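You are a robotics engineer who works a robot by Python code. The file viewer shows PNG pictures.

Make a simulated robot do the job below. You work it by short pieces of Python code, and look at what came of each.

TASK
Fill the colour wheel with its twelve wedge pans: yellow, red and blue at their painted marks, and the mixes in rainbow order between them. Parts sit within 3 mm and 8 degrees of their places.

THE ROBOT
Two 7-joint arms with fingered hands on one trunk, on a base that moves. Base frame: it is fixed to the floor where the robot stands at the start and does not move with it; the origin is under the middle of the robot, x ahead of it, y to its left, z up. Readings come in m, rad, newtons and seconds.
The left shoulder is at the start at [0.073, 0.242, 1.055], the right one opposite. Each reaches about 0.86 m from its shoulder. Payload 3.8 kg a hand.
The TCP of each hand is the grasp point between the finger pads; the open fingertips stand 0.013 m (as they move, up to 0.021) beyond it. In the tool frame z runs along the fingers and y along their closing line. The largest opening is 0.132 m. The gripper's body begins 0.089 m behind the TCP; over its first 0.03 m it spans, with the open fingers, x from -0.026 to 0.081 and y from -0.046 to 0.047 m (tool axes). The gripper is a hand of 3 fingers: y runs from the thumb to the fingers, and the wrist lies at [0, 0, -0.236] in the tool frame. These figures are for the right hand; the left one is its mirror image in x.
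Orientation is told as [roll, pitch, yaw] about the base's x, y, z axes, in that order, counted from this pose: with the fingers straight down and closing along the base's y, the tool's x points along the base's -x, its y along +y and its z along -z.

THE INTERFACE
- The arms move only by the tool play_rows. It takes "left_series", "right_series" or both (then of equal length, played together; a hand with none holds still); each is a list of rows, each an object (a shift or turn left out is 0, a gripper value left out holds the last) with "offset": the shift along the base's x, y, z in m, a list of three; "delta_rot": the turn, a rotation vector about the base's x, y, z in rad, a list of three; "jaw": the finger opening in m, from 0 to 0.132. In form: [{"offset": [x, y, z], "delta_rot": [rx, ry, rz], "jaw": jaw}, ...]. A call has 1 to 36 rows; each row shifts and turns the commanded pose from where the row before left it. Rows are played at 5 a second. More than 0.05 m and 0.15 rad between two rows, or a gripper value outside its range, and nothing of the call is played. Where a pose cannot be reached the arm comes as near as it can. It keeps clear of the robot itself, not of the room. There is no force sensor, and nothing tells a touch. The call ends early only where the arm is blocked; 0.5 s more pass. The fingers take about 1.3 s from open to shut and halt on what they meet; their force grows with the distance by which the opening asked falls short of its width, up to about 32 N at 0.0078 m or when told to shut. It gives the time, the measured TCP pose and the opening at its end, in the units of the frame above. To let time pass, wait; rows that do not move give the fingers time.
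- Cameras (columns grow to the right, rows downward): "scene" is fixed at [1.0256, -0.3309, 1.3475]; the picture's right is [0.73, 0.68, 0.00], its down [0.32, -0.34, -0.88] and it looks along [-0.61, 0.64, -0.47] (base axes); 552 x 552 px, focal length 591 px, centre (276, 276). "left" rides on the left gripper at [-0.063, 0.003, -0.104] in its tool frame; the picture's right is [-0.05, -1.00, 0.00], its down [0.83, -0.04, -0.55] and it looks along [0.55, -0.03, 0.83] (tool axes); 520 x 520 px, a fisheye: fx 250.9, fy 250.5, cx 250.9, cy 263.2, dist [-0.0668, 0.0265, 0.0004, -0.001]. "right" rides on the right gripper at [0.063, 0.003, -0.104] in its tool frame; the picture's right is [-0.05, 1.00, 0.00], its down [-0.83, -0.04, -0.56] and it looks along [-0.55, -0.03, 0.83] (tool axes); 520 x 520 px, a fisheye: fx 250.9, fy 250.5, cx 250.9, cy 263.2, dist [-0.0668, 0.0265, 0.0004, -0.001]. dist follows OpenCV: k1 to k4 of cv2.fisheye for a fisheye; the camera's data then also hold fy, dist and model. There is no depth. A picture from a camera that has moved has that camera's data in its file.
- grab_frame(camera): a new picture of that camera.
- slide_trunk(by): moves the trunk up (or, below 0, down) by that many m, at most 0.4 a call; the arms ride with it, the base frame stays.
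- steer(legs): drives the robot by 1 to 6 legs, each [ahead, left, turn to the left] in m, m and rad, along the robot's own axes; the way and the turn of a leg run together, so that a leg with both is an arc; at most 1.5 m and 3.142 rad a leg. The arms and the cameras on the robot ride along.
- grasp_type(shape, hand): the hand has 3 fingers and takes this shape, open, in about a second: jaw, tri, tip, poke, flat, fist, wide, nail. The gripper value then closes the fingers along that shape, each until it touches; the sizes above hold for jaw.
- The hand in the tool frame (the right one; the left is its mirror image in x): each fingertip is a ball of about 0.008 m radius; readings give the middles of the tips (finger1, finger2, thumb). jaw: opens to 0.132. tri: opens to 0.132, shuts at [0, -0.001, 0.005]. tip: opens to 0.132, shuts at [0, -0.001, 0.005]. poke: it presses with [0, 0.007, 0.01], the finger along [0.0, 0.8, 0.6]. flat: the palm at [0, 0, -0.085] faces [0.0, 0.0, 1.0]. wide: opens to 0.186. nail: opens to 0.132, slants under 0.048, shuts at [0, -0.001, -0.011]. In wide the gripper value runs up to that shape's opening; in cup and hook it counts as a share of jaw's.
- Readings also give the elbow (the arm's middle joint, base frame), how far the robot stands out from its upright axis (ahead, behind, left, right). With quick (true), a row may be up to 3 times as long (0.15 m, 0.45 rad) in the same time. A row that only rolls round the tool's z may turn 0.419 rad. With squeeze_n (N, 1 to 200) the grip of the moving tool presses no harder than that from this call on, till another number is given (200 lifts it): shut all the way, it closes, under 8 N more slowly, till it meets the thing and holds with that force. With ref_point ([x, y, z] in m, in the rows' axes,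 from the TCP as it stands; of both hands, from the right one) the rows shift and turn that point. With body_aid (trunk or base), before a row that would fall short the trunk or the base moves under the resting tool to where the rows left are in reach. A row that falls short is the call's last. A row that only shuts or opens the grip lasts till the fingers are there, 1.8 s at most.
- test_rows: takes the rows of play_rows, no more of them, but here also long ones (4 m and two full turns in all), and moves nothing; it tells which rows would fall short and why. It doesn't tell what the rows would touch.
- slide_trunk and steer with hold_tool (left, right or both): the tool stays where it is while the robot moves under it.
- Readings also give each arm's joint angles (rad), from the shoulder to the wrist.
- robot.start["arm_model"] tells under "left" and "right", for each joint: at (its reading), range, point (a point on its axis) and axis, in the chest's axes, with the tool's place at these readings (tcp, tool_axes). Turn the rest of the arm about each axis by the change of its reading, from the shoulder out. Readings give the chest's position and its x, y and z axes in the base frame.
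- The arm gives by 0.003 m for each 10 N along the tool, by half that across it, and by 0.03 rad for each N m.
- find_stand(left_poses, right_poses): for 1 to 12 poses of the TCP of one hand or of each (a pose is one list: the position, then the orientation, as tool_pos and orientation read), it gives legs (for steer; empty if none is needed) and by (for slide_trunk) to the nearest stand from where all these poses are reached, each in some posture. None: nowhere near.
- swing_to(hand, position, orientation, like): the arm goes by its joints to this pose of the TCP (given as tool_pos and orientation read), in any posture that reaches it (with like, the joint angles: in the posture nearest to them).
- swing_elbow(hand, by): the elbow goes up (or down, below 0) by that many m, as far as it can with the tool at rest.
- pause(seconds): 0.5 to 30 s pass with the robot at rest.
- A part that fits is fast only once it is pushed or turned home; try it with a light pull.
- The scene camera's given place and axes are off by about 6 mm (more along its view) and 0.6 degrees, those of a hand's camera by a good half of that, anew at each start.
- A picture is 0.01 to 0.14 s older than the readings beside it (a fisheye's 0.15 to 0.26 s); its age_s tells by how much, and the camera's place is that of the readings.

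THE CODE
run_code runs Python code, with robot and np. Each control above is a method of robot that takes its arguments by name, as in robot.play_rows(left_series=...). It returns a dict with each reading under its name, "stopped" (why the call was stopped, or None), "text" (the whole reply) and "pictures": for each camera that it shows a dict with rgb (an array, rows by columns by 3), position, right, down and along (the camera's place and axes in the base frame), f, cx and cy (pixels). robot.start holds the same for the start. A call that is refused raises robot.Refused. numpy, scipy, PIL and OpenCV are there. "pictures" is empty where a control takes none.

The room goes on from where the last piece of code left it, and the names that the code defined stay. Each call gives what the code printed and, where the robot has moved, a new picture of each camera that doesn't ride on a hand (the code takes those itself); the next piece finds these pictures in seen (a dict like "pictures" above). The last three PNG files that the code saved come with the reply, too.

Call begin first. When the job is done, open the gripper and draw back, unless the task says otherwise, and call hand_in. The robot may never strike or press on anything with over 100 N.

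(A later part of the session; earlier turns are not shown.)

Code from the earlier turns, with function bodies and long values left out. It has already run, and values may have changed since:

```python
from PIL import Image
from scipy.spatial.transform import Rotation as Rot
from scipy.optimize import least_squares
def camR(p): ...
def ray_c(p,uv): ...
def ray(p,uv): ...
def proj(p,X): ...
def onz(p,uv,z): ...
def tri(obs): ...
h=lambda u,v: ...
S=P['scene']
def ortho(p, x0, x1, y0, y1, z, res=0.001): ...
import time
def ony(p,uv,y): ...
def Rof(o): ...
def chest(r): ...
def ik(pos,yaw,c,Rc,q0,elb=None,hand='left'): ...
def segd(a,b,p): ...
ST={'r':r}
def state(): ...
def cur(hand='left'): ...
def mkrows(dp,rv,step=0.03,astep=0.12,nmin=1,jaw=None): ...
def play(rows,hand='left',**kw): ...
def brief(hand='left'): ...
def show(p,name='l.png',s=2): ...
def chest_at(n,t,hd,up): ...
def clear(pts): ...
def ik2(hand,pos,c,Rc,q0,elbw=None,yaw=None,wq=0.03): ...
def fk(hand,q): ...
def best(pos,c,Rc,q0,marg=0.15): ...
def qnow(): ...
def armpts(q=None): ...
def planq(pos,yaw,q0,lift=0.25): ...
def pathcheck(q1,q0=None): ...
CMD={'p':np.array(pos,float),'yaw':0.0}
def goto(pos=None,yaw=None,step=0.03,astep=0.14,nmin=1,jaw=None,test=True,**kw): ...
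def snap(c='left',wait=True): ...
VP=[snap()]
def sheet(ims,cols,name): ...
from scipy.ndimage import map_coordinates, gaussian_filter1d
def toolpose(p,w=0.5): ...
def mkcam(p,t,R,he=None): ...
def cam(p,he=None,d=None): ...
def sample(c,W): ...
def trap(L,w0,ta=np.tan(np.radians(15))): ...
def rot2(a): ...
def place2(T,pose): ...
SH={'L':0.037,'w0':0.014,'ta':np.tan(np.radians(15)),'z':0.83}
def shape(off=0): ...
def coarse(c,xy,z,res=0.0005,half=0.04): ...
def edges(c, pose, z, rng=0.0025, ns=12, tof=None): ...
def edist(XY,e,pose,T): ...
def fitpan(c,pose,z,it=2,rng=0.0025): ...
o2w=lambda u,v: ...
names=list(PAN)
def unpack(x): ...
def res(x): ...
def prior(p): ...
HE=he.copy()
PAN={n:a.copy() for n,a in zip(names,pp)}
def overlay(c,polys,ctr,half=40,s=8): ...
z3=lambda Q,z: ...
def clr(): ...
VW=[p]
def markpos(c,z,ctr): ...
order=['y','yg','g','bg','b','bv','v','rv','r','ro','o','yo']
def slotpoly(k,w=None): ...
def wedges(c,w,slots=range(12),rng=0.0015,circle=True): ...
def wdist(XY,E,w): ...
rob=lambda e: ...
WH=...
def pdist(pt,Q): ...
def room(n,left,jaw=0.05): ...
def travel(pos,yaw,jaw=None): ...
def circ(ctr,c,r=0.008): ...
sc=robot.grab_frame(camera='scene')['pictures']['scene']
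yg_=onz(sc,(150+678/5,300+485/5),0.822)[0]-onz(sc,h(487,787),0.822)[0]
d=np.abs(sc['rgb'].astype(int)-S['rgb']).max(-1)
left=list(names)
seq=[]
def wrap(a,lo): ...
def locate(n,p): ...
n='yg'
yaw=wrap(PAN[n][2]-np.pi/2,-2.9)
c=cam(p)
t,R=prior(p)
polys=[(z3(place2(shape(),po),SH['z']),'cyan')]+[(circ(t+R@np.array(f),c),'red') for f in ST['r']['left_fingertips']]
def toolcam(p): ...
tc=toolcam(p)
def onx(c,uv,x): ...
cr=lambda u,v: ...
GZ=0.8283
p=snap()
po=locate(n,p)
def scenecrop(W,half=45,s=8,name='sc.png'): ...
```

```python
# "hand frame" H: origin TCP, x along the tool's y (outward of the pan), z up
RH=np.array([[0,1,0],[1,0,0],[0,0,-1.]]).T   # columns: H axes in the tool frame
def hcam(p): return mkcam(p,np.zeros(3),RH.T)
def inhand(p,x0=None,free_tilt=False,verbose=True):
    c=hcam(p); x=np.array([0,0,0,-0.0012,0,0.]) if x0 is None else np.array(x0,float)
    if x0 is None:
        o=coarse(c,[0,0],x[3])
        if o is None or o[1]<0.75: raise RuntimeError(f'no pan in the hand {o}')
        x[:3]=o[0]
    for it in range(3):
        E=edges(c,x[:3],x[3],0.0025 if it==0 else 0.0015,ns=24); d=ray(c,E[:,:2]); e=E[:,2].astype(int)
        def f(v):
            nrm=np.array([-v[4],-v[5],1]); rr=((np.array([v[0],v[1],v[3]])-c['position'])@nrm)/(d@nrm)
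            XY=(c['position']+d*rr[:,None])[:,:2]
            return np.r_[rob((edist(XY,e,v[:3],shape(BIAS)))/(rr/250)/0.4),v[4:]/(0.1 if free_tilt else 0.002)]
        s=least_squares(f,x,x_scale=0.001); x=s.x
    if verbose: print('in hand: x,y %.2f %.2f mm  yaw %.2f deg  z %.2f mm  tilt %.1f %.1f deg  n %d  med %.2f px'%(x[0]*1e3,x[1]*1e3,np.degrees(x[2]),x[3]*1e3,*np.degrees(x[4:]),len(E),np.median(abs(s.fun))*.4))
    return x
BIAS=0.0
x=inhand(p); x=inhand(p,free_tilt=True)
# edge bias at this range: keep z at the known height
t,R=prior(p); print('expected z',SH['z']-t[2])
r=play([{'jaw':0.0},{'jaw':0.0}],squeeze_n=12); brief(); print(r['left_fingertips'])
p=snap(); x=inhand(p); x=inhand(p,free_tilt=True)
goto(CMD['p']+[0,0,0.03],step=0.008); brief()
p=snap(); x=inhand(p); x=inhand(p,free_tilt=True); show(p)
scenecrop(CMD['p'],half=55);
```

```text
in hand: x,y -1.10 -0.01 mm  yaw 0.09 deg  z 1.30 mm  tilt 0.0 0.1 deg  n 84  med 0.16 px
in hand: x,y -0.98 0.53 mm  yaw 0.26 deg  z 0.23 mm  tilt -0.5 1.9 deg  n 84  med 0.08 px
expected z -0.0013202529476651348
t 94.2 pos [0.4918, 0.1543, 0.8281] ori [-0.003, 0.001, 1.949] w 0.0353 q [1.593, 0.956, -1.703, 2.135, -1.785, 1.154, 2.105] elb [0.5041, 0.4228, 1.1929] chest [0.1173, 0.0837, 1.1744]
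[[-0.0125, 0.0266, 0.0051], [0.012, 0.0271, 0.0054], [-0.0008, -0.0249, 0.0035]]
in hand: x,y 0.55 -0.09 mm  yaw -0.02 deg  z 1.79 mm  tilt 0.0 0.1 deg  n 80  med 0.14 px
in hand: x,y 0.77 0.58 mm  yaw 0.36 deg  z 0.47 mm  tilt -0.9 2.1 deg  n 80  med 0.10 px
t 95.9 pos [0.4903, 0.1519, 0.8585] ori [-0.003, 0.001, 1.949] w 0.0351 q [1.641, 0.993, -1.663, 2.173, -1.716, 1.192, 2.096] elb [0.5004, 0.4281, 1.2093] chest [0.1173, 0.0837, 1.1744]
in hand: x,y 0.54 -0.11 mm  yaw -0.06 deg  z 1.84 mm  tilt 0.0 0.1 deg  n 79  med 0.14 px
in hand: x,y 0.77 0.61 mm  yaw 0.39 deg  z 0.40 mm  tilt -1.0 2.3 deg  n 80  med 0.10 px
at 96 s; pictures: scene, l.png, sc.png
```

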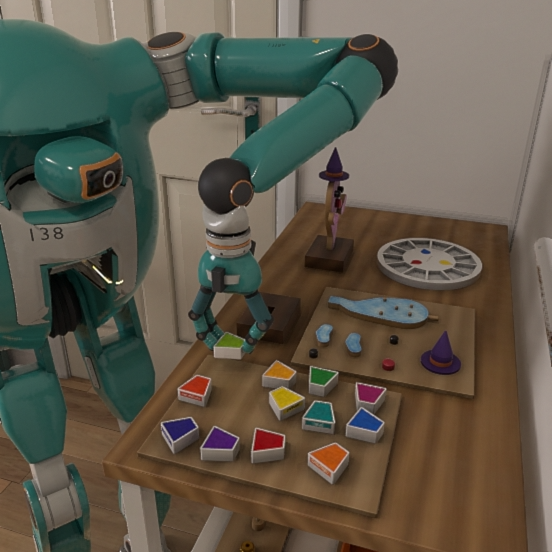

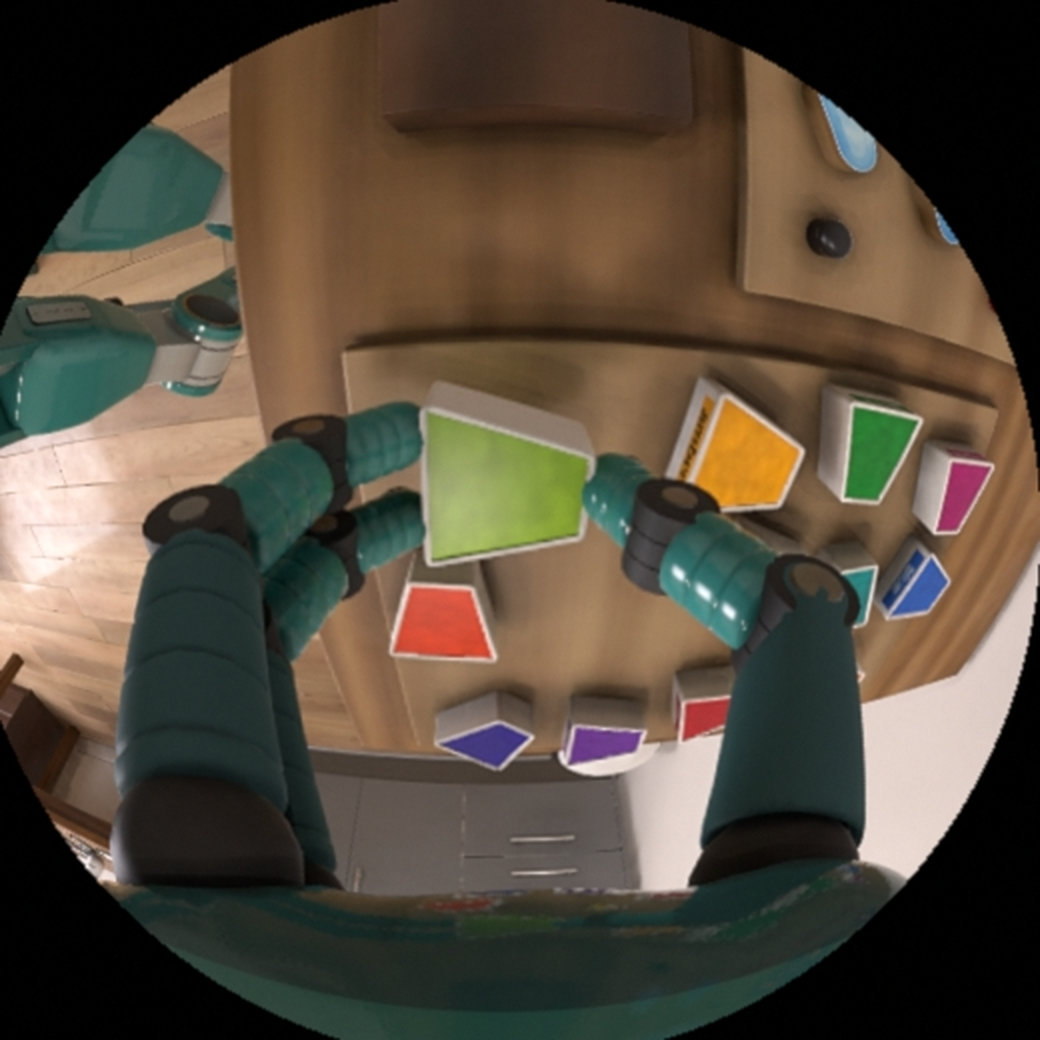

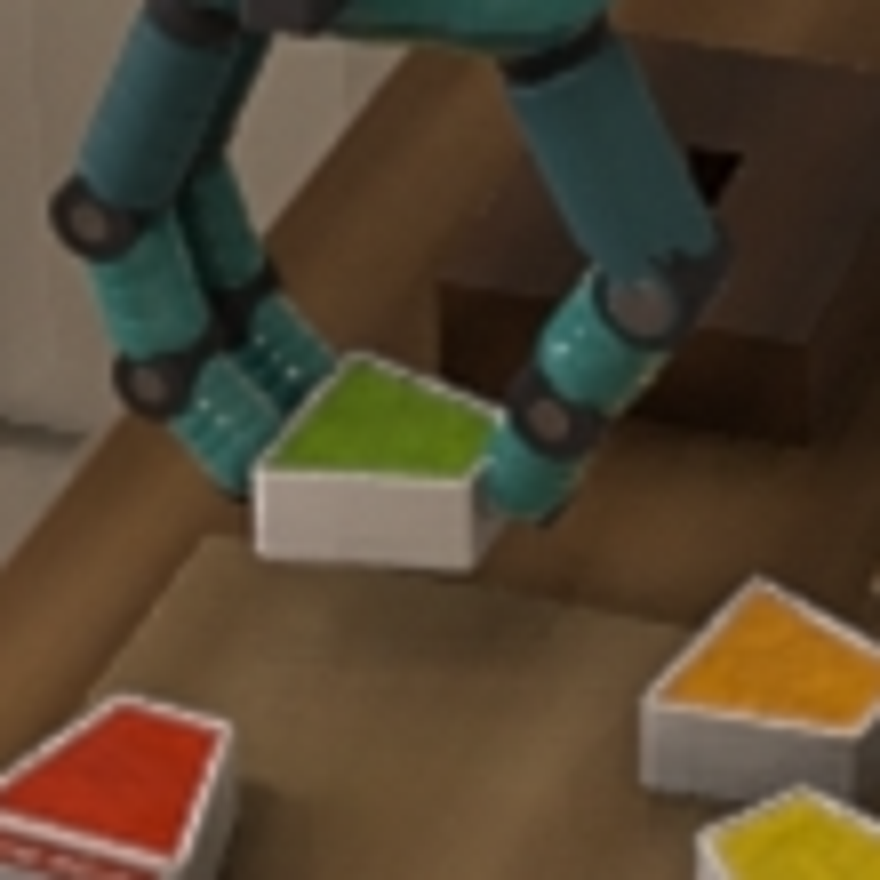

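```python
VP.append(p)
for pos in [[0.50,0.15,0.95],[0.52,0.12,1.04],[0.60,0.05,0.92],[0.68,0.10,0.92],[0.66,0.22,0.92],[0.56,0.04,0.87]]:
    goto(pos); VP.append(snap())
brief()
names2=[m for m in names]
PAN['y_old']=np.array([0.5562,0.106,-0.1844]); names2.append('y_old')
OBS=[]
for i,p in enumerate(VP):
    c=cam(p); l=[]
    for m in names2:
        if (m=='y' and i<13) or (m in('y_old','yg') and i>=13): continue
        o=coarse(c,PAN[m][:2],SH['z'])
        if o is None or o[1]<0.86: continue
        po,E,rms=fitpan(c,o[0],SH['z'])
        if po is None or len(E)<34: continue
        # mm per pixel across each edge
        W=onz(c,E[:,:2],SH['z']); Q=place2(shape(),po); e=E[:,2].astype(int); d=Q[(e+1)%4]-Q[e]; d/=np.linalg.norm(d,axis=1,keepdims=True)
        gx=onz(c,E[:,:2]+[1,0],SH['z'])-W; gy=onz(c,E[:,:2]+[0,1],SH['z'])-W; nr=np.c_[d[:,1],-d[:,0],0*e]
        fp=np.hypot((gx*nr).sum(1),(gy*nr).sum(1))
        OBS.append((i,m,E,fp,ray_c(c,E[:,:2]))); l.append(m)
    print(i,l)
N2=len(names2)
def unpack(x): return x[:6],x[6:12],x[12:12+3*N2].reshape(-1,3),x[12+3*N2:].reshape(-1,6)
def res(x):
    he,sh,pp,dv=unpack(x); T=trap(sh[0],sh[1],sh[2]); o=[]
    cs=[cam(p,he,dv[i]) for i,p in enumerate(VP)]; Rs=[camR(c) for c in cs]
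    for i,m,E,fp,rc in OBS:
        d=rc@Rs[i].T; pos=cs[i]['position']; rr=((sh[3]-pos[2])/d[:,2]); XY=(pos+d*rr[:,None])[:,:2]
        f=fp*(pos[2]-sh[3])/(H0[i]-SH['z'])
        o.append(rob((edist(XY,E[:,2].astype(int),pp[names2.index(m)],T)+sh[4]*f+sh[5]*f*f*1000)/f/0.5))
    o.append((dv[:,:3]/0.0005).ravel()); o.append((dv[:,3:]/0.002).ravel()); o.append(he[:3]/0.005); o.append(he[3:]/0.007)
    return np.concatenate(o)
H0=[cam(p)['position'][2] for p in VP]
x0=np.r_[HE,SH['L'],SH['w0'],SH['ta'],SH['z'],0,0,np.array([PAN[m] for m in names2]).ravel(),np.zeros(6*len(VP))]
t0=time.time(); s=least_squares(res,x0,x_scale=np.r_[[.001]*10,.1,.1,[.001]*(len(x0)-12)],max_nfev=15); print(time.time()-t0)
he,sh,pp,dv=unpack(s.x); sd=np.sqrt(np.diag(np.linalg.inv(s.jac.T@s.jac)))
print('he',he,sd[:6]);print('shape',sh*1000,sd[6:12]*1000,np.degrees(np.arctan(sh[2])));print(dv*1000,np.median(abs(s.fun))*.5)
```

```text
t 108.3 pos [0.5572, 0.0401, 0.8706] ori [0.004, 0.002, 1.949] w 0.0351 q [1.731, 0.67, -1.611, 1.714, -1.536, 1.234, 1.941] elb [0.5247, 0.3241, 1.2041] chest [0.1187, 0.0848, 1.1736]
0 ['b', 'o', 'rv', 'bg', 'r', 'g', 'v', 'yo', 'bv', 'yg', 'ro', 'y_old']
1 ['b', 'o', 'rv', 'bg', 'r', 'g', 'v', 'yo', 'yg', 'ro', 'y_old']
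2 ['bg', 'r', 'g', 'v', 'yo', 'bv', 'yg', 'ro', 'y_old']
3 ['b', 'o', 'rv', 'bg', 'r', 'g', 'v', 'yo', 'bv', 'ro', 'y_old']
4 ['b', 'o', 'rv', 'bg', 'r', 'g', 'v', 'yo', 'yg', 'ro', 'y_old']
5 ['b', 'o', 'bg', 'r', 'g', 'v', 'yo', 'bv', 'yg', 'ro', 'y_old']
6 ['o', 'bg', 'r', 'g', 'v', 'yo', 'bv', 'yg', 'ro', 'y_old']
7 ['b', 'o', 'rv', 'bg', 'r', 'g', 'v', 'yo', 'bv', 'yg', 'ro', 'y_old']
8 ['b', 'o', 'rv', 'bg', 'r', 'g', 'v', 'yo', 'bv']
9 ['b', 'o', 'rv', 'bg', 'r', 'v', 'yo', 'bv', 'yg', 'ro', 'y_old']
10 ['bg', 'r', 'g', 'v', 'yo', 'bv', 'yg', 'y_old']
11 ['b', 'o', 'rv', 'bg', 'r', 'g', 'v', 'yo', 'yg', 'ro', 'y_old']
12 ['b', 'o', 'rv', 'bg', 'r', 'g', 'v', 'bv', 'yg', 'ro', 'y_old']
13 ['rv', 'g', 'v', 'yo', 'bv', 'ro']
14 ['b', 'rv', 'bg', 'g', 'v', 'yo', 'bv']
15 ['b', 'rv', 'bg', 'g', 'yo', 'y']
16 ['b', 'o', 'rv', 'bg', 'r', 'g', 'yo', 'y', 'ro']
17 ['b', 'rv', 'bg', 'g', 'yo', 'y', 'ro']
18 ['o', 'r', 'g', 'yo']
19 ['o', 'bg', 'r', 'y', 'ro']
55.752219676971436
he [ 0.0067  0.0006  0.0058  0.0006 -0.0005  0.0045] [0.0002 0.0002 0.0006 0.0006 0.001  0.0013]
shape [ 36.5076  15.4459 270.0529 827.0286 899.0036 -48.5321] [  0.2015   0.1031   1.0493   0.5989 188.44    89.1734] 15.112402152250553
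[[ 0.1379  0.1766  0.5201 -0.0202  0.4357 -0.1614]
 [ 0.1103 -0.6256 -0.469  -0.4749 -0.7682 -0.1765]
 [ 0.2558 -0.2168 -0.2262  0.0538 -1.4536 -1.1159]
 [ 0.7967 -0.7582  0.227   0.2444 -0.0686 -0.0766]
 [ 0.1177 -1.1789  0.0832 -0.0063  0.9387  0.7098]
 [ 0.5832 -1.0141 -0.0836 -1.8284  0.8275 -0.5707]
 [ 0.4863  0.5708 -0.3678  1.7647 -0.4689 -0.6983]
 [ 0.5084  0.3919  0.5249  1.6521  0.6371 -0.3248]
 [-0.014   0.0266 -0.5158  1.4223 -0.5944  0.5103]
 [-0.2859  0.0139 -0.2618  2.0935 -1.0406 -1.5355]
 [-0.4473  0.2987  0.3149 -0.1513  0.1912 -1.3234]
 [-0.2201 -0.055   0.1192 -0.3692 -0.2119 -0.0165]
 [ 0.2894 -0.0804  0.6953  0.1693 -0.3771  0.7802]
 [ 0.2462 -0.1085  0.0835  1.2818 -0.512   1.3009]
 [-0.1438  0.2365  0.0228  0.2826 -0.4073  1.0699]
 [ 0.0986  0.4401 -0.0685  1.4951  0.7039  0.5961]
 [-0.1426  0.4653  0.0209 -0.6919  0.5404 -0.4145]
 [-0.8423  0.7101 -0.7622 -0.0216 -0.7998  0.9531]
 [-0.3017  0.4774 -0.2239  0.0653 -1.0135  0.7038]
 [-1.2286  0.2334  0.3684 -1.0952 -0.0483  0.4378]] 0.11803473204590617
at 108 s; pictures: scene
```

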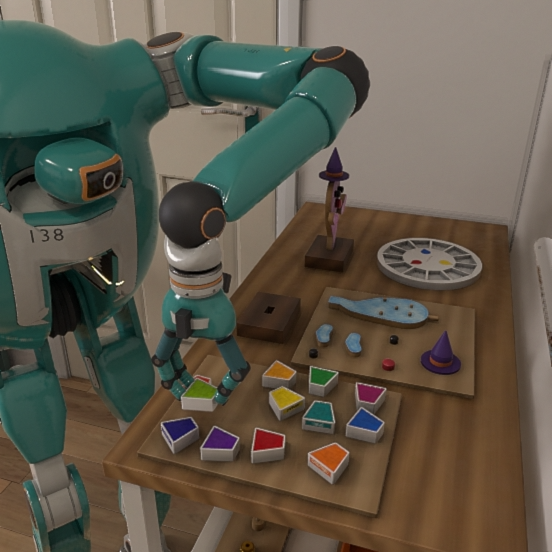

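```python
HE=he.copy(); DV=dv.copy(); SH['z']=sh[3]; TRUE=dict(L=sh[0],w0=sh[1],b1=sh[4],b2=sh[5])
for m,a in zip(names2,pp):
    if m!='yg': PAN[m]=a.copy()
TT=trap(TRUE['L'],TRUE['w0'],sh[2])
def footprint(c,uv,z,nr):
    W=onz(c,uv,z); gx=onz(c,uv+[1,0],z)-W; gy=onz(c,uv+[0,1],z)-W
    return np.hypot((gx[:,:2]*nr).sum(1),(gy[:,:2]*nr).sum(1))
def enorm(pose,e):
    Q=place2(TT,pose); d=Q[(e+1)%4]-Q[e]; d/=np.linalg.norm(d,axis=1,keepdims=True); return np.c_[d[:,1],-d[:,0]]
def fit6(c,x,z=None,free_tilt=False,label='',verbose=True):
    x=np.array(x,float)
    for it in range(3):
        E=edges(c,x[:3],x[3],0.0025 if it==0 else 0.0016,ns=24); d=ray(c,E[:,:2]); e=E[:,2].astype(int)
        fp=footprint(c,E[:,:2],x[3],enorm(x[:3],e)); b=TRUE['b1']*fp+TRUE['b2']*fp*fp*1000
        def f(v):
            nrm=np.array([-v[4],-v[5],1]); rr=((np.array([v[0],v[1],v[3]])-c['position'])@nrm)/(d@nrm)
            XY=(c['position']+d*rr[:,None])[:,:2]
            return np.r_[rob((edist(XY,e,v[:3],TT)+b+(v[6]*fp if z is not None else 0))/fp/0.4),v[4:6]/(0.1 if free_tilt else 0.0005),0 if z is None else (v[3]-z)/1e-5,v[6]/1.0]
        s=least_squares(f,np.r_[x,0],x_scale=[.001]*6+[1]); x=s.x[:6]
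    if verbose: print(label,'x,y %.2f %.2f mm  yaw %.2f deg  z %.2f mm  tilt %.1f %.1f deg  n %d  med %.2f px  db %.2f'%(x[0]*1e3,x[1]*1e3,np.degrees(x[2]),x[3]*1e3,*np.degrees(x[4:]),len(E),np.median(abs(s.fun))*.4,s.x[6]))
    return x
def inhand(p,z=None,free_tilt=False,verbose=True):
    c=hcam(p); o=coarse(c,[0,0],-0.001)
    if o is None or o[1]<0.75: raise RuntimeError(f'no pan in the hand {o}')
    return fit6(c,np.r_[o[0],-0.001,0,0],z,free_tilt,'in hand',verbose)
for p in VP[13:20:2]: inhand(p); inhand(p,free_tilt=True); inhand(p,z=-0.0012)
t,R=prior(VP[13]); print('expected',SH['z']-(t[2]+DV[13,2]-0.03))
def wnorm(XY,E,w):
    d0=wdist(XY,E,w); g=np.c_[wdist(XY+[1e-5,0],E,w)-d0,wdist(XY+[0,1e-5],E,w)-d0]; return g/np.linalg.norm(g,axis=1,keepdims=True)
wk=['x','y','a','z','ri','ro','d','R','b']; WH['b']=0.0
VV=VW; dvw=np.zeros((len(VV),6))
for it in range(2):
    cs=[cam(p,HE,dvw[i]) for i,p in enumerate(VV)]
    WE=[wedges(c,WH,rng=0.002 if it==0 else 0.001) for c in cs]; rc=[ray_c(p,E[:,:2]) for p,E in zip(VV,WE)]
    FP=[footprint(c,E[:,:2],WH['z'],wnorm(onz(c,E[:,:2],WH['z'])[:,:2],E,WH)) for c,E in zip(cs,WE)]
    def wres(x):
        w=dict(zip(wk,x[:9])); dv=x[9:].reshape(-1,6); o=[]
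        for i,p in enumerate(VV):
            c=cam(p,HE,dv[i]); d=rc[i]@camR(c).T; rr=(w['z']-c['position'][2])/d[:,2]; XY=(c['position']+d*rr[:,None])[:,:2]
            f=FP[i]*(c['position'][2]-w['z'])/(cs[i]['position'][2]-WH['z'])
            o.append(rob((wdist(XY,WE[i],w)/f+np.where(WE[i][:,2]<0,-1,1)*w['b'])/0.5))
        return np.concatenate(o+[(dv[:,:3]/0.0005).ravel(),(dv[:,3:]/0.002).ravel()])
    s=least_squares(wres,np.r_[[WH[k] for k in wk],dvw.ravel()],x_scale=np.r_[[.001]*8,1,[.001]*dvw.size],max_nfev=30)
    WH=dict(zip(wk,s.x[:9])); dvw=s.x[9:].reshape(-1,6)
print({k:round(float(v),5) for k,v in WH.items()},np.degrees(WH['a']),np.sqrt(np.diag(np.linalg.inv(s.jac.T@s.jac)))[:9]*1000); print(dvw*1000,np.median(abs(s.fun))*.5)
```

```text
in hand x,y 0.54 0.85 mm  yaw 0.06 deg  z -0.62 mm  tilt 0.0 0.0 deg  n 80  med 0.11 px  db 0.00
in hand x,y 0.72 1.38 mm  yaw 0.50 deg  z -1.70 mm  tilt -1.0 1.8 deg  n 79  med 0.07 px  db 0.00
in hand x,y 0.55 1.18 mm  yaw 0.06 deg  z -1.20 mm  tilt 0.0 0.0 deg  n 80  med 0.11 px  db -0.19
in hand x,y 0.48 0.89 mm  yaw -0.00 deg  z -0.57 mm  tilt 0.0 0.0 deg  n 78  med 0.11 px  db 0.00
in hand x,y 0.63 1.40 mm  yaw 0.21 deg  z -1.59 mm  tilt -0.4 1.6 deg  n 78  med 0.08 px  db 0.00
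in hand x,y 0.49 1.24 mm  yaw -0.01 deg  z -1.20 mm  tilt 0.0 0.0 deg  n 78  med 0.11 px  db -0.20
in hand x,y 0.50 0.99 mm  yaw 0.03 deg  z -0.69 mm  tilt 0.0 0.0 deg  n 79  med 0.11 px  db 0.00
in hand x,y 0.70 1.54 mm  yaw 0.55 deg  z -1.81 mm  tilt -1.2 1.8 deg  n 79  med 0.11 px  db 0.00
in hand x,y 0.51 1.28 mm  yaw 0.01 deg  z -1.20 mm  tilt 0.0 0.0 deg  n 79  med 0.11 px  db -0.17
in hand x,y 0.47 0.93 mm  yaw -0.01 deg  z -0.50 mm  tilt 0.0 0.0 deg  n 79  med 0.10 px  db 0.00
in hand x,y 0.64 1.41 mm  yaw 0.57 deg  z -1.50 mm  tilt -1.3 1.7 deg  n 79  med 0.10 px  db 0.00
in hand x,y 0.48 1.32 mm  yaw -0.02 deg  z -1.20 mm  tilt 0.0 0.0 deg  n 79  med 0.09 px  db -0.23
expected -0.0015595441118583242
{'x': 0.51909, 'y': 0.67802, 'a': 0.20735, 'z': 0.81364, 'ri': 0.05202, 'ro': 0.09206, 'd': 0.00205, 'R': 0.10409, 'b': 0.17743} 11.880229697988101 [ 0.2224  0.2162  0.8413  0.5611  0.1521  0.254   0.0537  0.2884 64.523 ]
[[ 0.0181 -0.4381  0.2375 -0.9781 -0.299  -0.189 ]
 [-0.1728 -0.2091  0.3877 -0.3919 -1.806  -0.534 ]
 [-0.2741  0.7018 -0.7188 -0.3166 -0.5821 -0.9054]
 [ 0.005  -0.5682 -0.268   0.3435 -0.3976  0.7381]
 [ 0.2239 -0.1563  0.218   1.1105 -0.2054  1.3445]
 [ 0.2014  0.6709  0.144  -0.2613  1.0961  0.0983]] 0.11274068700394571
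at 108 s; pictures: none, as the robot has not moved
```

```python
# marks: circle + tip
MKP={'rc':0.032,'rr':0.0105,'rt':0.0495}
def mdist(XY,k,w,m):
    an=w['a']+k*np.pi/6; dx=XY[:,0]-w['x']; dy=XY[:,1]-w['y']; u=dx*np.cos(an)+dy*np.sin(an)-m['rc']; v=abs(-dx*np.sin(an)+dy*np.cos(an))
    ca=m['rr']/(m['rt']-m['rc']); sa=np.sqrt(1-ca*ca)
    return np.where(u*sa-v*ca>0,u*ca+v*sa,np.hypot(u,v))-m['rr']
def medges(c,w,rng=0.0015):
    m=MKP; ca=m['rr']/(m['rt']-m['rc']); a0=np.arccos(ca); out=[]; s=np.arange(-rng-0.0015,rng+0.0015,0.0001)
    an=np.linspace(a0,2*np.pi-a0,16); nr=np.c_[np.cos(an),np.sin(an)]; pt=nr*m['rr']+[m['rc'],0]
    for j in (0,-1):
        pt=np.vstack([pt,pt[j if j==0 else 15]+(np.array([m['rt'],0])-pt[j if j==0 else 15])*np.array([.2,.4,.6])[:,None]]); nr=np.vstack([nr,np.tile(nr[0 if j==0 else 15],(3,1))])
    for k in (0,4,8):
        pose=[w['x'],w['y'],w['a']+k*np.pi/6]; P_=place2(pt,pose); N_=nr@rot2(pose[2]).T
        W=P_[:,None,:]+s[None,:,None]*N_[:,None,:]; I=sample(c,np.concatenate([W,np.full(W.shape[:2]+(1,),w['z'])],-1)); g=gaussian_filter1d(I.min(-1),3,axis=1,order=1)
        for i in range(len(P_)):
            j=15+np.argmax(g[i,15:-15])
            if j<=15 or j>=len(s)-16 or g[i,j]<3: continue
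            br=I[i,j+14]; dk=I[i,j-14]
            if br.min()<90 or not(0<br[0]-br[2]<45): continue
            if not {0:dk[1]-dk[2]>60,4:dk[2]-dk[1]>25,8:dk[0]-dk[1]>50}[k]: continue
            dj=0.5*(g[i,j-1]-g[i,j+1])/(g[i,j-1]-2*g[i,j]+g[i,j+1])
            out.append(np.r_[proj(c,np.r_[P_[i]+N_[i]*(s[j]+dj*0.0001),w['z']]),k])
    return np.array(out).reshape(-1,3)
for it in range(2):
    XY=[];K=[]
    for i,p in enumerate(VW[2:],2):
        c=cam(p,HE,dvw[i]); E=medges(c,WH); XY.append(onz(c,E[:,:2],WH['z'])[:,:2]); K.append(E[:,2])
    XY=np.vstack(XY);K=np.concatenate(K)
    s=least_squares(lambda x:mdist(XY,K,WH,dict(zip(['rc','rr','rt'],x)))*1000,[MKP[k] for k in ['rc','rr','rt']],loss='soft_l1',f_scale=.2,x_scale=.001); MKP=dict(zip(['rc','rr','rt'],s.x))
print(MKP,len(K),np.std(s.fun))
FILLED=[]
def wheelfix(p,d0=None,skip=(),verbose=True,draw=None):
    """pose correction of this view from the wheel's edges"""
    d=np.zeros(6) if d0 is None else np.array(d0); sl=[k for k in range(12) if k not in FILLED and k not in skip]
    for it in range(3):
        c=cam(p,HE,d); rg_=0.0025 if it==0 else 0.001
        E=wedges(c,WH,sl,rg_); M=medges(c,WH,rg_); rc=ray_c(p,np.vstack([E[:,:2],M[:,:2]])); n=len(E)
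        fp=footprint(c,E[:,:2],WH['z'],wnorm(onz(c,E[:,:2],WH['z'])[:,:2],E,WH))
        def f(v):
            c=cam(p,HE,v); dd=rc@camR(c).T; rr=(WH['z']-c['position'][2])/dd[:,2]; XY=(c['position']+dd*rr[:,None])[:,:2]
            return np.r_[rob((wdist(XY[:n],E,WH)/fp+np.where(E[:,2]<0,-1,1)*WH['b'])/0.35),rob(mdist(XY[n:],M[:,2],WH,MKP)/(rr[n:]/230)/0.35),v[:3]/0.002,v[3:5]/0.002,v[5]/0.01]
        s=least_squares(f,d,x_scale=0.001); d=s.x
    sd=np.sqrt(np.diag(np.linalg.inv(s.jac.T@s.jac))); inl=int((abs(s.fun[:-6])<1.2).sum())
    if verbose: print('wheel fix',np.round(d*1000,2),'sd',np.round(sd*1000,2),'n',n,len(M),'inl',inl,'med %.2f'%(np.median(abs(s.fun))*.35))
    p['d']=d; p['inl']=inl; p['E']=np.vstack([E[:,:2],M[:,:2]]); return d
def toolw(p):
    t,R=prior(p); d=p['d']; return t+d[:3],Rot.from_rotvec(d[3:]).as_matrix()@R
RS=0.072; PH=0.0185
def slotpose(k): 
    a=WH['a']+k*np.pi/6; return np.array([WH['x']+RS*np.cos(a),WH['y']+RS*np.sin(a),a])
def panerr(p,x,k):
    t,R=toolw(p); RHw=R@RH; bot=t+RHw@np.array([x[0],x[1],x[3]-PH]); ax=RHw@np.array([np.cos(x[2]),np.sin(x[2]),0]); sp=slotpose(k)
    e=np.r_[sp[:2]-bot[:2],wrap(sp[2]-np.arctan2(ax[1],ax[0]),-np.pi)]; l=rot2(-sp[2])@e[:2]
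    print('slot minus pan: radial %.2f tangential %.2f mm, yaw %.2f deg, bottom over wheel top %.2f mm'%(l[0]*1e3,l[1]*1e3,np.degrees(e[2]),(bot[2]-WH['z'])*1e3))
    return e,bot[2]-WH['z']
def drawplace(p,x,k,name='z.png',half=130,s=4):
    c=cam(p,HE,p['d']); t,R=toolw(p); RHw=R@RH; Q=place2(OUT,x[:3]); tw=lambda z:t+z3(Q,z)@RHw.T
    polys=[(z3(slotpoly(j),WH['z']),'cyan' if j==k else 'blue') for j in range(12)]+[(tw(x[3]),'red'),(tw(x[3]-PH),'magenta')]
    im=overlay(c,polys,[255,235],half=half,s=s)
    if name: Image.fromarray(im).save(name)
    return im
OUT=trap(0.0384,0.01635)
k=order.index(n); sp=slotpose(k); yaw=wrap(sp[2]-np.pi/2,-1.5)
r=travel(np.r_[sp[:2],WH['z']+PH+0.0012+0.025],yaw); brief(); print('clear',clr())
p=snap(); show(p); wheelfix(p); x=inhand(p,z=-0.0012); inhand(p); e,gap=panerr(p,x,k); drawplace(p,x,k);
```

```text
{'rc': np.float64(0.03207368593006011), 'rr': np.float64(0.010271879316220018), 'rt': np.float64(0.049625582875848534)} 264 0.11905508569970966
t 113.8 pos [0.5709, 0.7274, 0.8568] ori [-0.002, 0.003, -0.843] w 0.0354 q [1.225, 1.723, -1.765, 1.072, -0.941, 1.054, -2.808] elb [0.3326, 0.6021, 1.227] chest [0.1193, 0.0831, 1.172]
clear 0.176
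wheel fix [-0.33  1.12 -0.58  0.65  0.99 -0.28] sd [0.05 0.05 0.08 0.63 0.73 0.4 ] n 309 49 inl 355 med 0.12
in hand x,y -0.07 0.89 mm  yaw 0.05 deg  z -1.20 mm  tilt 0.0 0.0 deg  n 78  med 0.11 px  db -0.07
in hand x,y -0.07 0.77 mm  yaw 0.05 deg  z -0.98 mm  tilt 0.0 0.0 deg  n 78  med 0.11 px  db 0.00
slot minus pan: radial -0.59 tangential -3.41 mm, yaw 0.06 deg, bottom over wheel top 23.34 mm
at 114 s; pictures: scene, l.png, z.png
```

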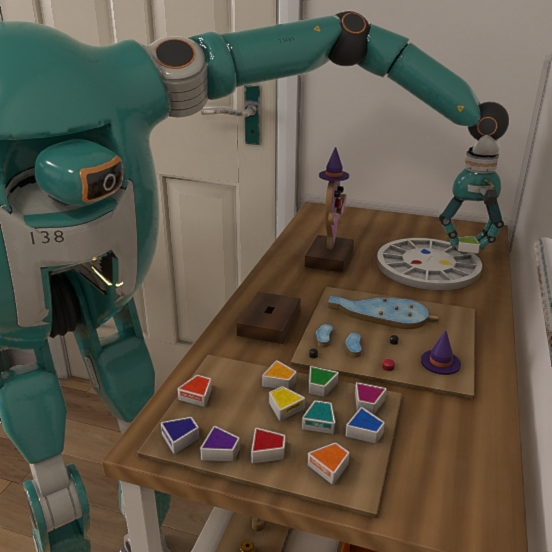

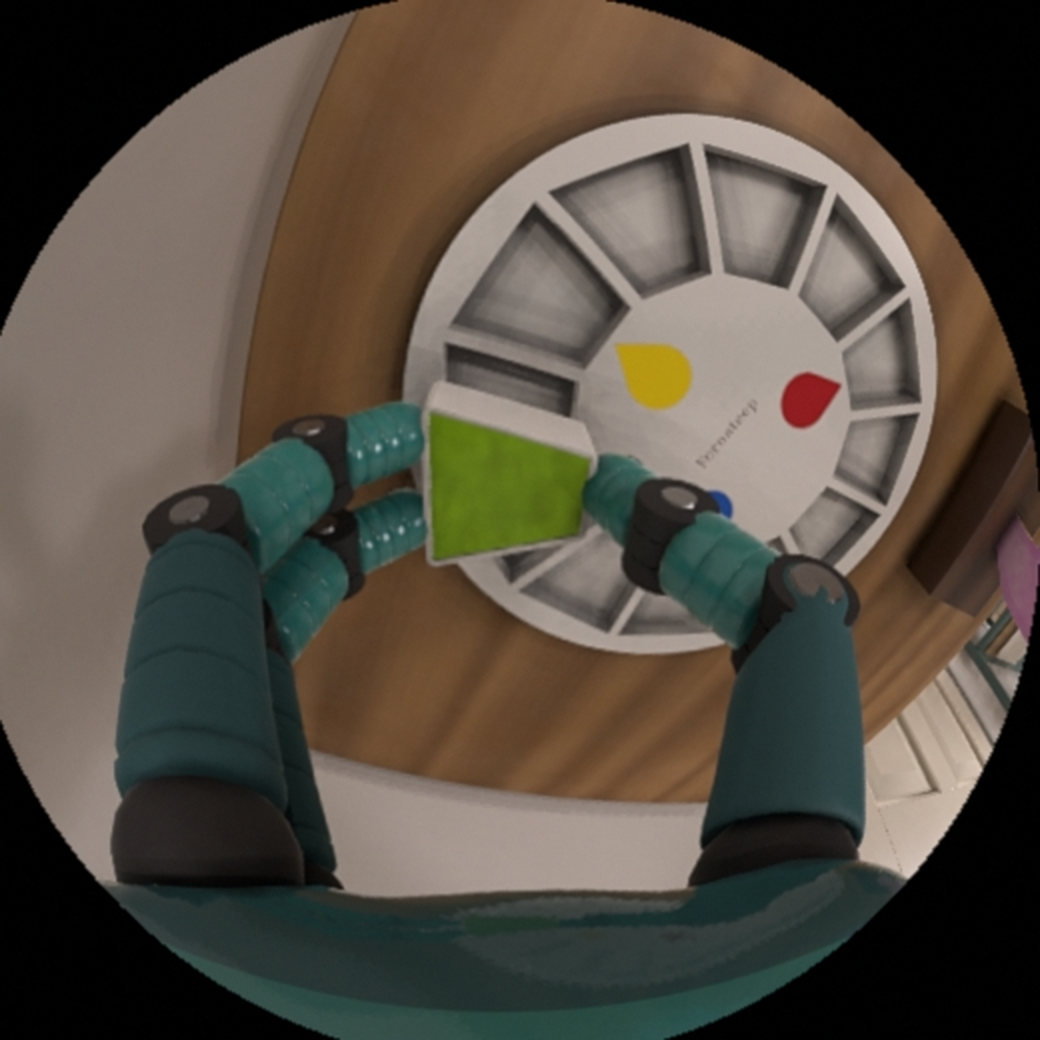

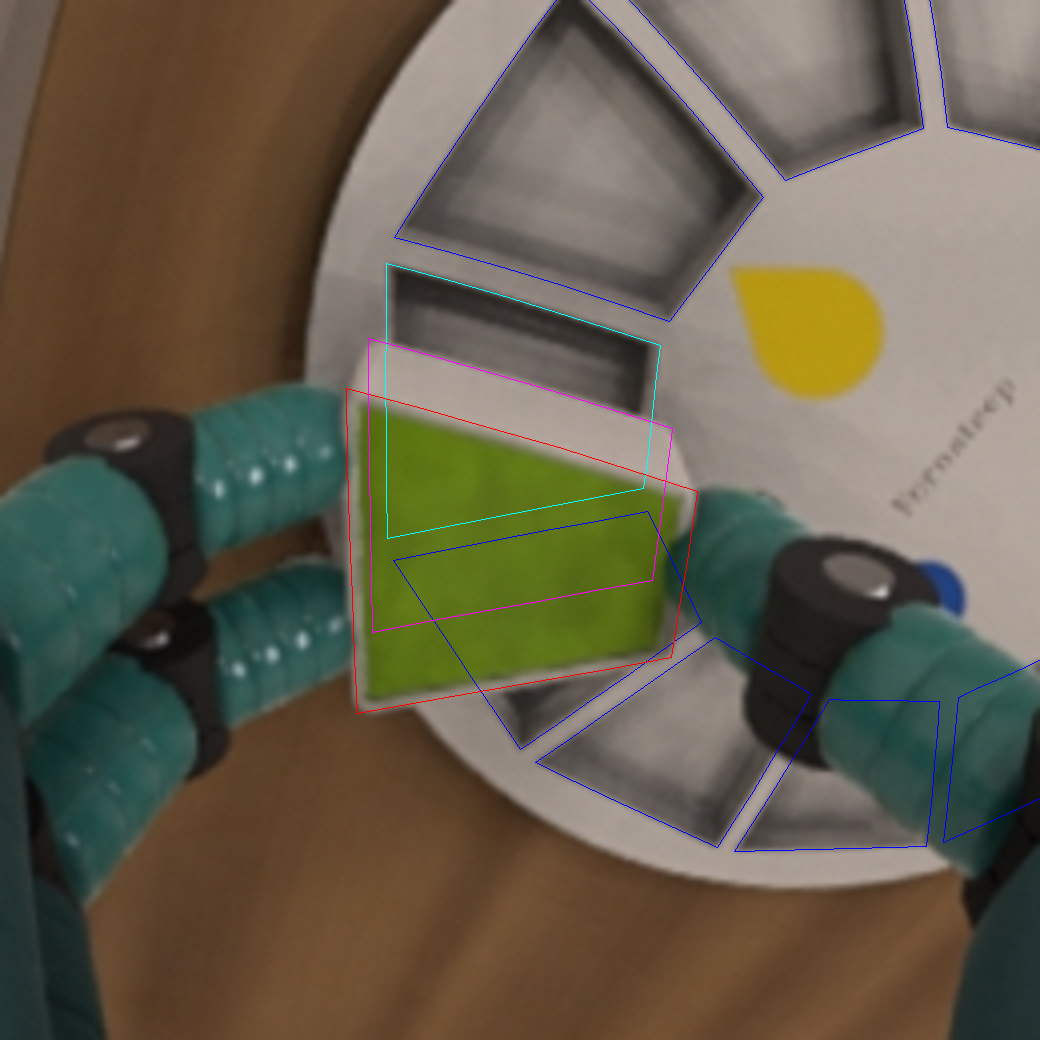

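```python
def servo(k,gaps,zh,tol=0.00025):
    global e,gap,x,p
    for g in gaps:
        goto(CMD['p']+[e[0],e[1],g-gap],CMD['yaw']+e[2],step=0.006,nmin=2)
        p=snap(); wheelfix(p,skip=(k,),verbose=False); x=inhand(p,z=zh); e,gap=panerr(p,x,k)
        if p['inl']<60: raise RuntimeError('wheel not found')
servo(k,[0.008,0.003,0.002],-0.0012); brief()
a=drawplace(p,x,k,None,half=65,s=8); b=overlay(cam(p),[],[255,235],half=65,s=8); Image.fromarray(np.hstack([a,b])).save('z.png')
```

```text
in hand x,y -0.06 0.90 mm  yaw -0.00 deg  z -1.20 mm  tilt 0.0 0.0 deg  n 78  med 0.11 px  db -0.07
slot minus pan: radial 1.50 tangential -0.04 mm, yaw 0.11 deg, bottom over wheel top 8.27 mm
in hand x,y -0.06 0.91 mm  yaw 0.04 deg  z -1.20 mm  tilt 0.0 0.0 deg  n 78  med 0.12 px  db -0.05
slot minus pan: radial -1.23 tangential -0.13 mm, yaw 0.05 deg, bottom over wheel top 2.58 mm
in hand x,y -0.07 0.91 mm  yaw 0.05 deg  z -1.20 mm  tilt 0.0 0.0 deg  n 78  med 0.09 px  db -0.05
slot minus pan: radial 0.40 tangential 0.11 mm, yaw 0.06 deg, bottom over wheel top 2.36 mm
t 118.1 pos [0.5743, 0.7245, 0.8363] ori [0.0, 0.004, -0.843] w 0.0354 q [1.183, 1.686, -1.766, 1.058, -0.918, 1.011, -2.81] elb [0.3424, 0.6023, 1.2141] chest [0.1192, 0.083, 1.172]
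at 118 s; pictures: scene
```

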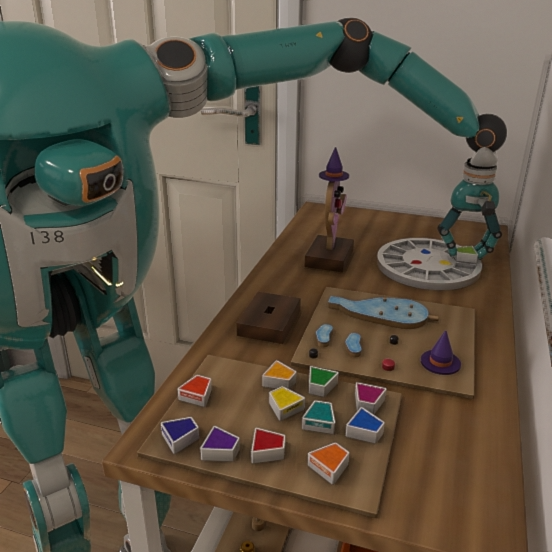

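```python
for i in range(2):
    p=snap(); wheelfix(p,skip=(k,),verbose=False); x=inhand(p,z=-0.0012,verbose=False); e,gap=panerr(p,x,k)
a=drawplace(p,x,k,None,half=65,s=5); b=overlay(cam(p),[],[255,235],half=65,s=5); Image.fromarray(np.hstack([a,b])).save('z2.png')
```

```text
slot minus pan: radial 0.35 tangential 0.03 mm, yaw 0.04 deg, bottom over wheel top 2.37 mm
slot minus pan: radial 0.41 tangential 0.08 mm, yaw 0.07 deg, bottom over wheel top 2.29 mm
at 119 s; pictures: scene, z2.png
```

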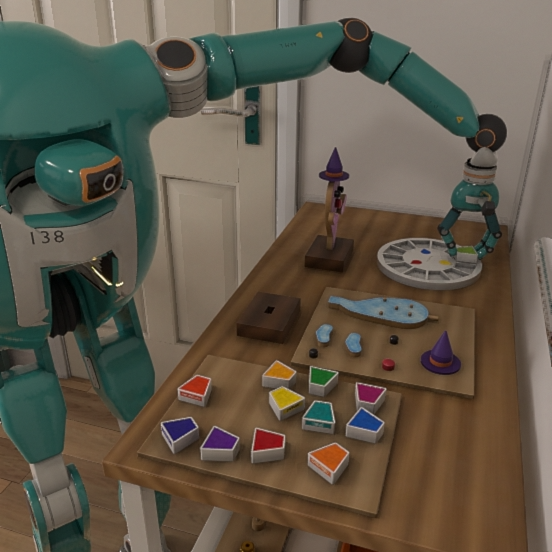

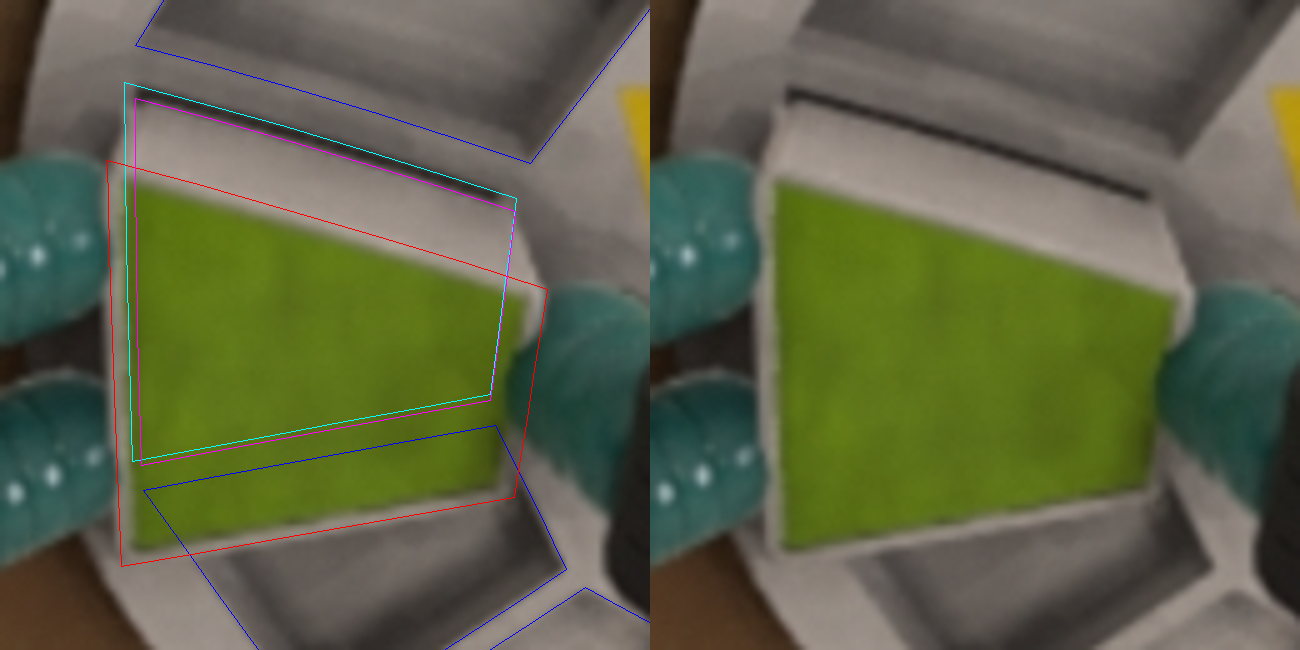

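```python
def servo(k,gaps,zh,gain=0.5,xref=None):
    global e,gap,x,p
    for g in gaps:
        goto(CMD['p']+[gain*e[0],gain*e[1],g-gap],CMD['yaw']+gain*e[2],step=0.004,nmin=2)
        p=snap(); wheelfix(p,skip=(k,),verbose=False); x=inhand(p,z=zh); e,gap=panerr(p,x,k)
        if p['inl']<60: raise RuntimeError('wheel not found')
        if xref is not None and (np.hypot(*(x-xref)[:2])>0.0008 or abs(x[2]-xref[2])>0.03): raise RuntimeError('pan shifted in the hand')
servo(k,[0.001,-0.001,-0.003,-0.0055],-0.0012,xref=x.copy()); brief()
a=drawplace(p,x,k,None,half=65,s=5); b=overlay(cam(p),[],[255,235],half=65,s=5); Image.fromarray(np.hstack([a,b])).save('z2.png')
scenecrop(CMD['p'],half=40);
```

```text
in hand x,y -0.07 0.91 mm  yaw 0.05 deg  z -1.20 mm  tilt 0.0 0.0 deg  n 78  med 0.09 px  db -0.06
slot minus pan: radial 0.39 tangential 0.12 mm, yaw 0.04 deg, bottom over wheel top 1.15 mm
in hand x,y -0.05 0.91 mm  yaw -0.01 deg  z -1.20 mm  tilt 0.0 0.0 deg  n 78  med 0.09 px  db -0.05
slot minus pan: radial 0.26 tangential 0.11 mm, yaw 0.11 deg, bottom over wheel top -1.03 mm
in hand x,y -0.06 0.91 mm  yaw 0.06 deg  z -1.20 mm  tilt 0.0 0.0 deg  n 78  med 0.09 px  db -0.05
slot minus pan: radial 0.27 tangential 0.13 mm, yaw 0.03 deg, bottom over wheel top -2.14 mm
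in hand x,y -0.09 0.91 mm  yaw -0.01 deg  z -1.20 mm  tilt 0.0 0.0 deg  n 78  med 0.09 px  db -0.02
slot minus pan: radial 0.13 tangential -0.23 mm, yaw -0.39 deg, bottom over wheel top -4.77 mm
t 123.6 pos [0.5737, 0.7255, 0.8281] ori [0.001, 0.003, -0.832] w 0.0351 q [1.166, 1.672, -1.765, 1.044, -0.906, 0.998, -2.812] elb [0.3429, 0.5983, 1.2118] chest [0.1191, 0.0828, 1.172]
at 124 s; pictures: scene, z2.png, sc.png
```

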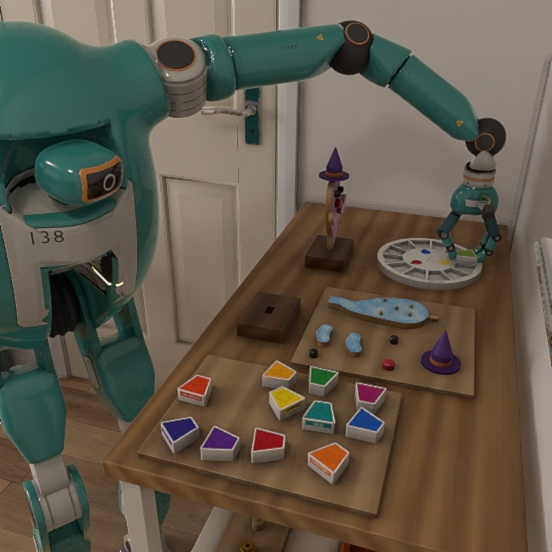

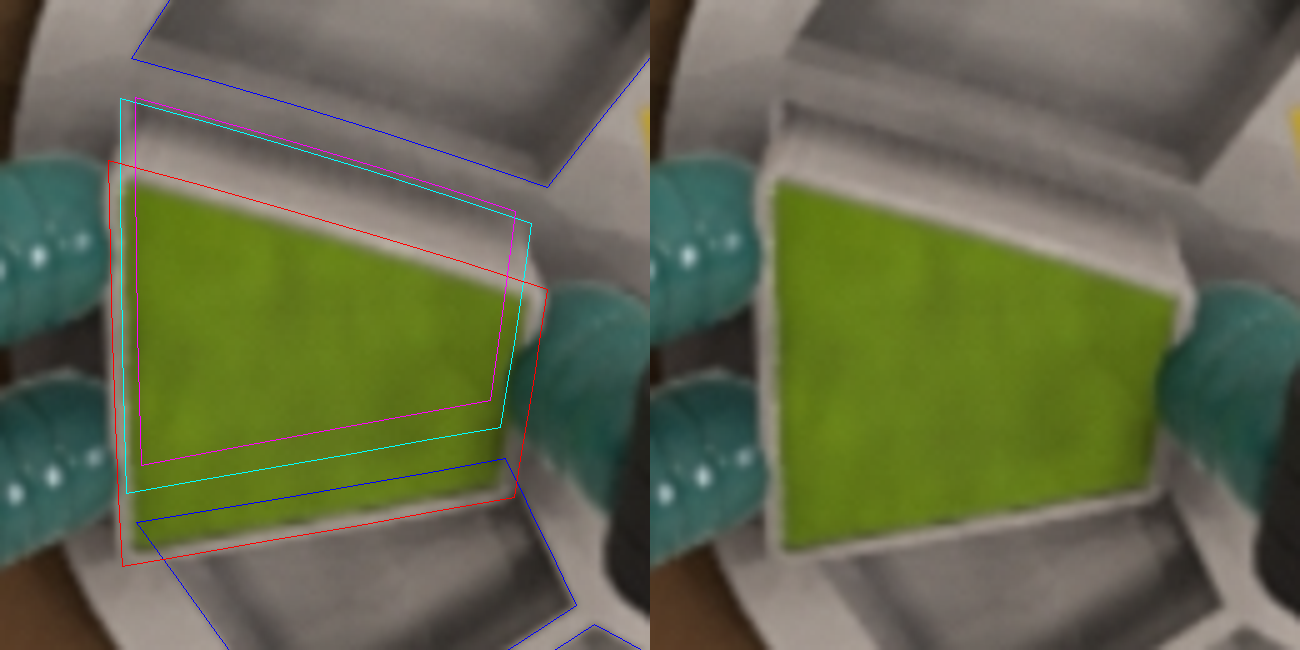

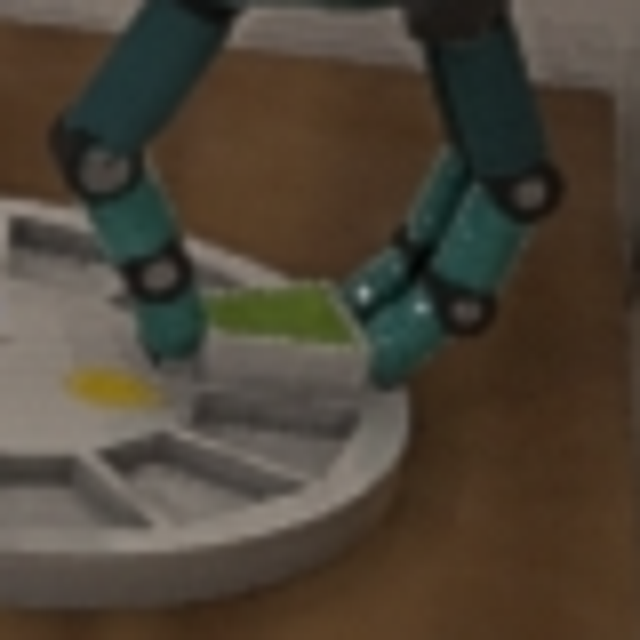

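```python
goto(CMD['p']+[0,0,-0.0007],nmin=2)
r=play([{'jaw':0.042},{'jaw':0.05},{'jaw':0.05}]); brief()
def seat(p,k,label=None,verbose=True):
    c=cam(p,HE,p['d']); sp=slotpose(k); z=WH['z']+0.0085
    o=coarse(c,sp[:2],z)
    if o is None or o[1]<0.8: 
        if verbose: print(order[k],'not seen',o and round(o[1],2))
        return None
    x=fit6(c,np.r_[o[0],z,0,0],verbose=False); l=rot2(-sp[2])@(x[:2]-sp[:2]); xt=fit6(c,x,free_tilt=True,verbose=False); tl=np.degrees(rot2(-sp[2])@xt[4:])
    o=np.r_[l*1e3,np.degrees(wrap(x[2]-sp[2],-np.pi)),(x[3]-WH['z'])*1e3,tl]
    if verbose: print(order[k],'radial %.2f tangential %.2f mm yaw %.2f deg, top over wheel %.2f mm, tilt %.1f %.1f'%tuple(o))
    return o
FILLED.append(k)
p=snap(); wheelfix(p); seat(p,k)
goto(CMD['p']+[0,0,0.03],step=0.008); p=snap(); wheelfix(p); seat(p,k); show(p)
scenecrop(np.r_[WH['x'],WH['y'],0.82],half=60);
```

```text
t 125.8 pos [0.5738, 0.7261, 0.8276] ori [-0.005, 0.002, -0.831] w 0.0528 q [1.164, 1.667, -1.765, 1.035, -0.899, 1.002, -2.817] elb [0.3452, 0.6004, 1.2103] chest [0.1191, 0.0828, 1.172]
wheel fix [-0.53  1.5   0.18  2.45 -1.87 -1.79] sd [0.04 0.04 0.06 0.48 0.63 0.38] n 326 40 inl 365 med 0.13
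yg radial 0.20 tangential 0.04 mm yaw -0.29 deg, top over wheel 11.00 mm, tilt -0.7 1.3
wheel fix [-1.19  0.63 -0.8   0.47  0.74 -1.1 ] sd [0.05 0.06 0.07 0.6  0.76 0.43] n 333 44 inl 375 med 0.13
yg radial 0.17 tangential -0.05 mm yaw -0.42 deg, top over wheel 11.10 mm, tilt 0.6 1.5
at 128 s; pictures: scene, l.png, sc.png
```

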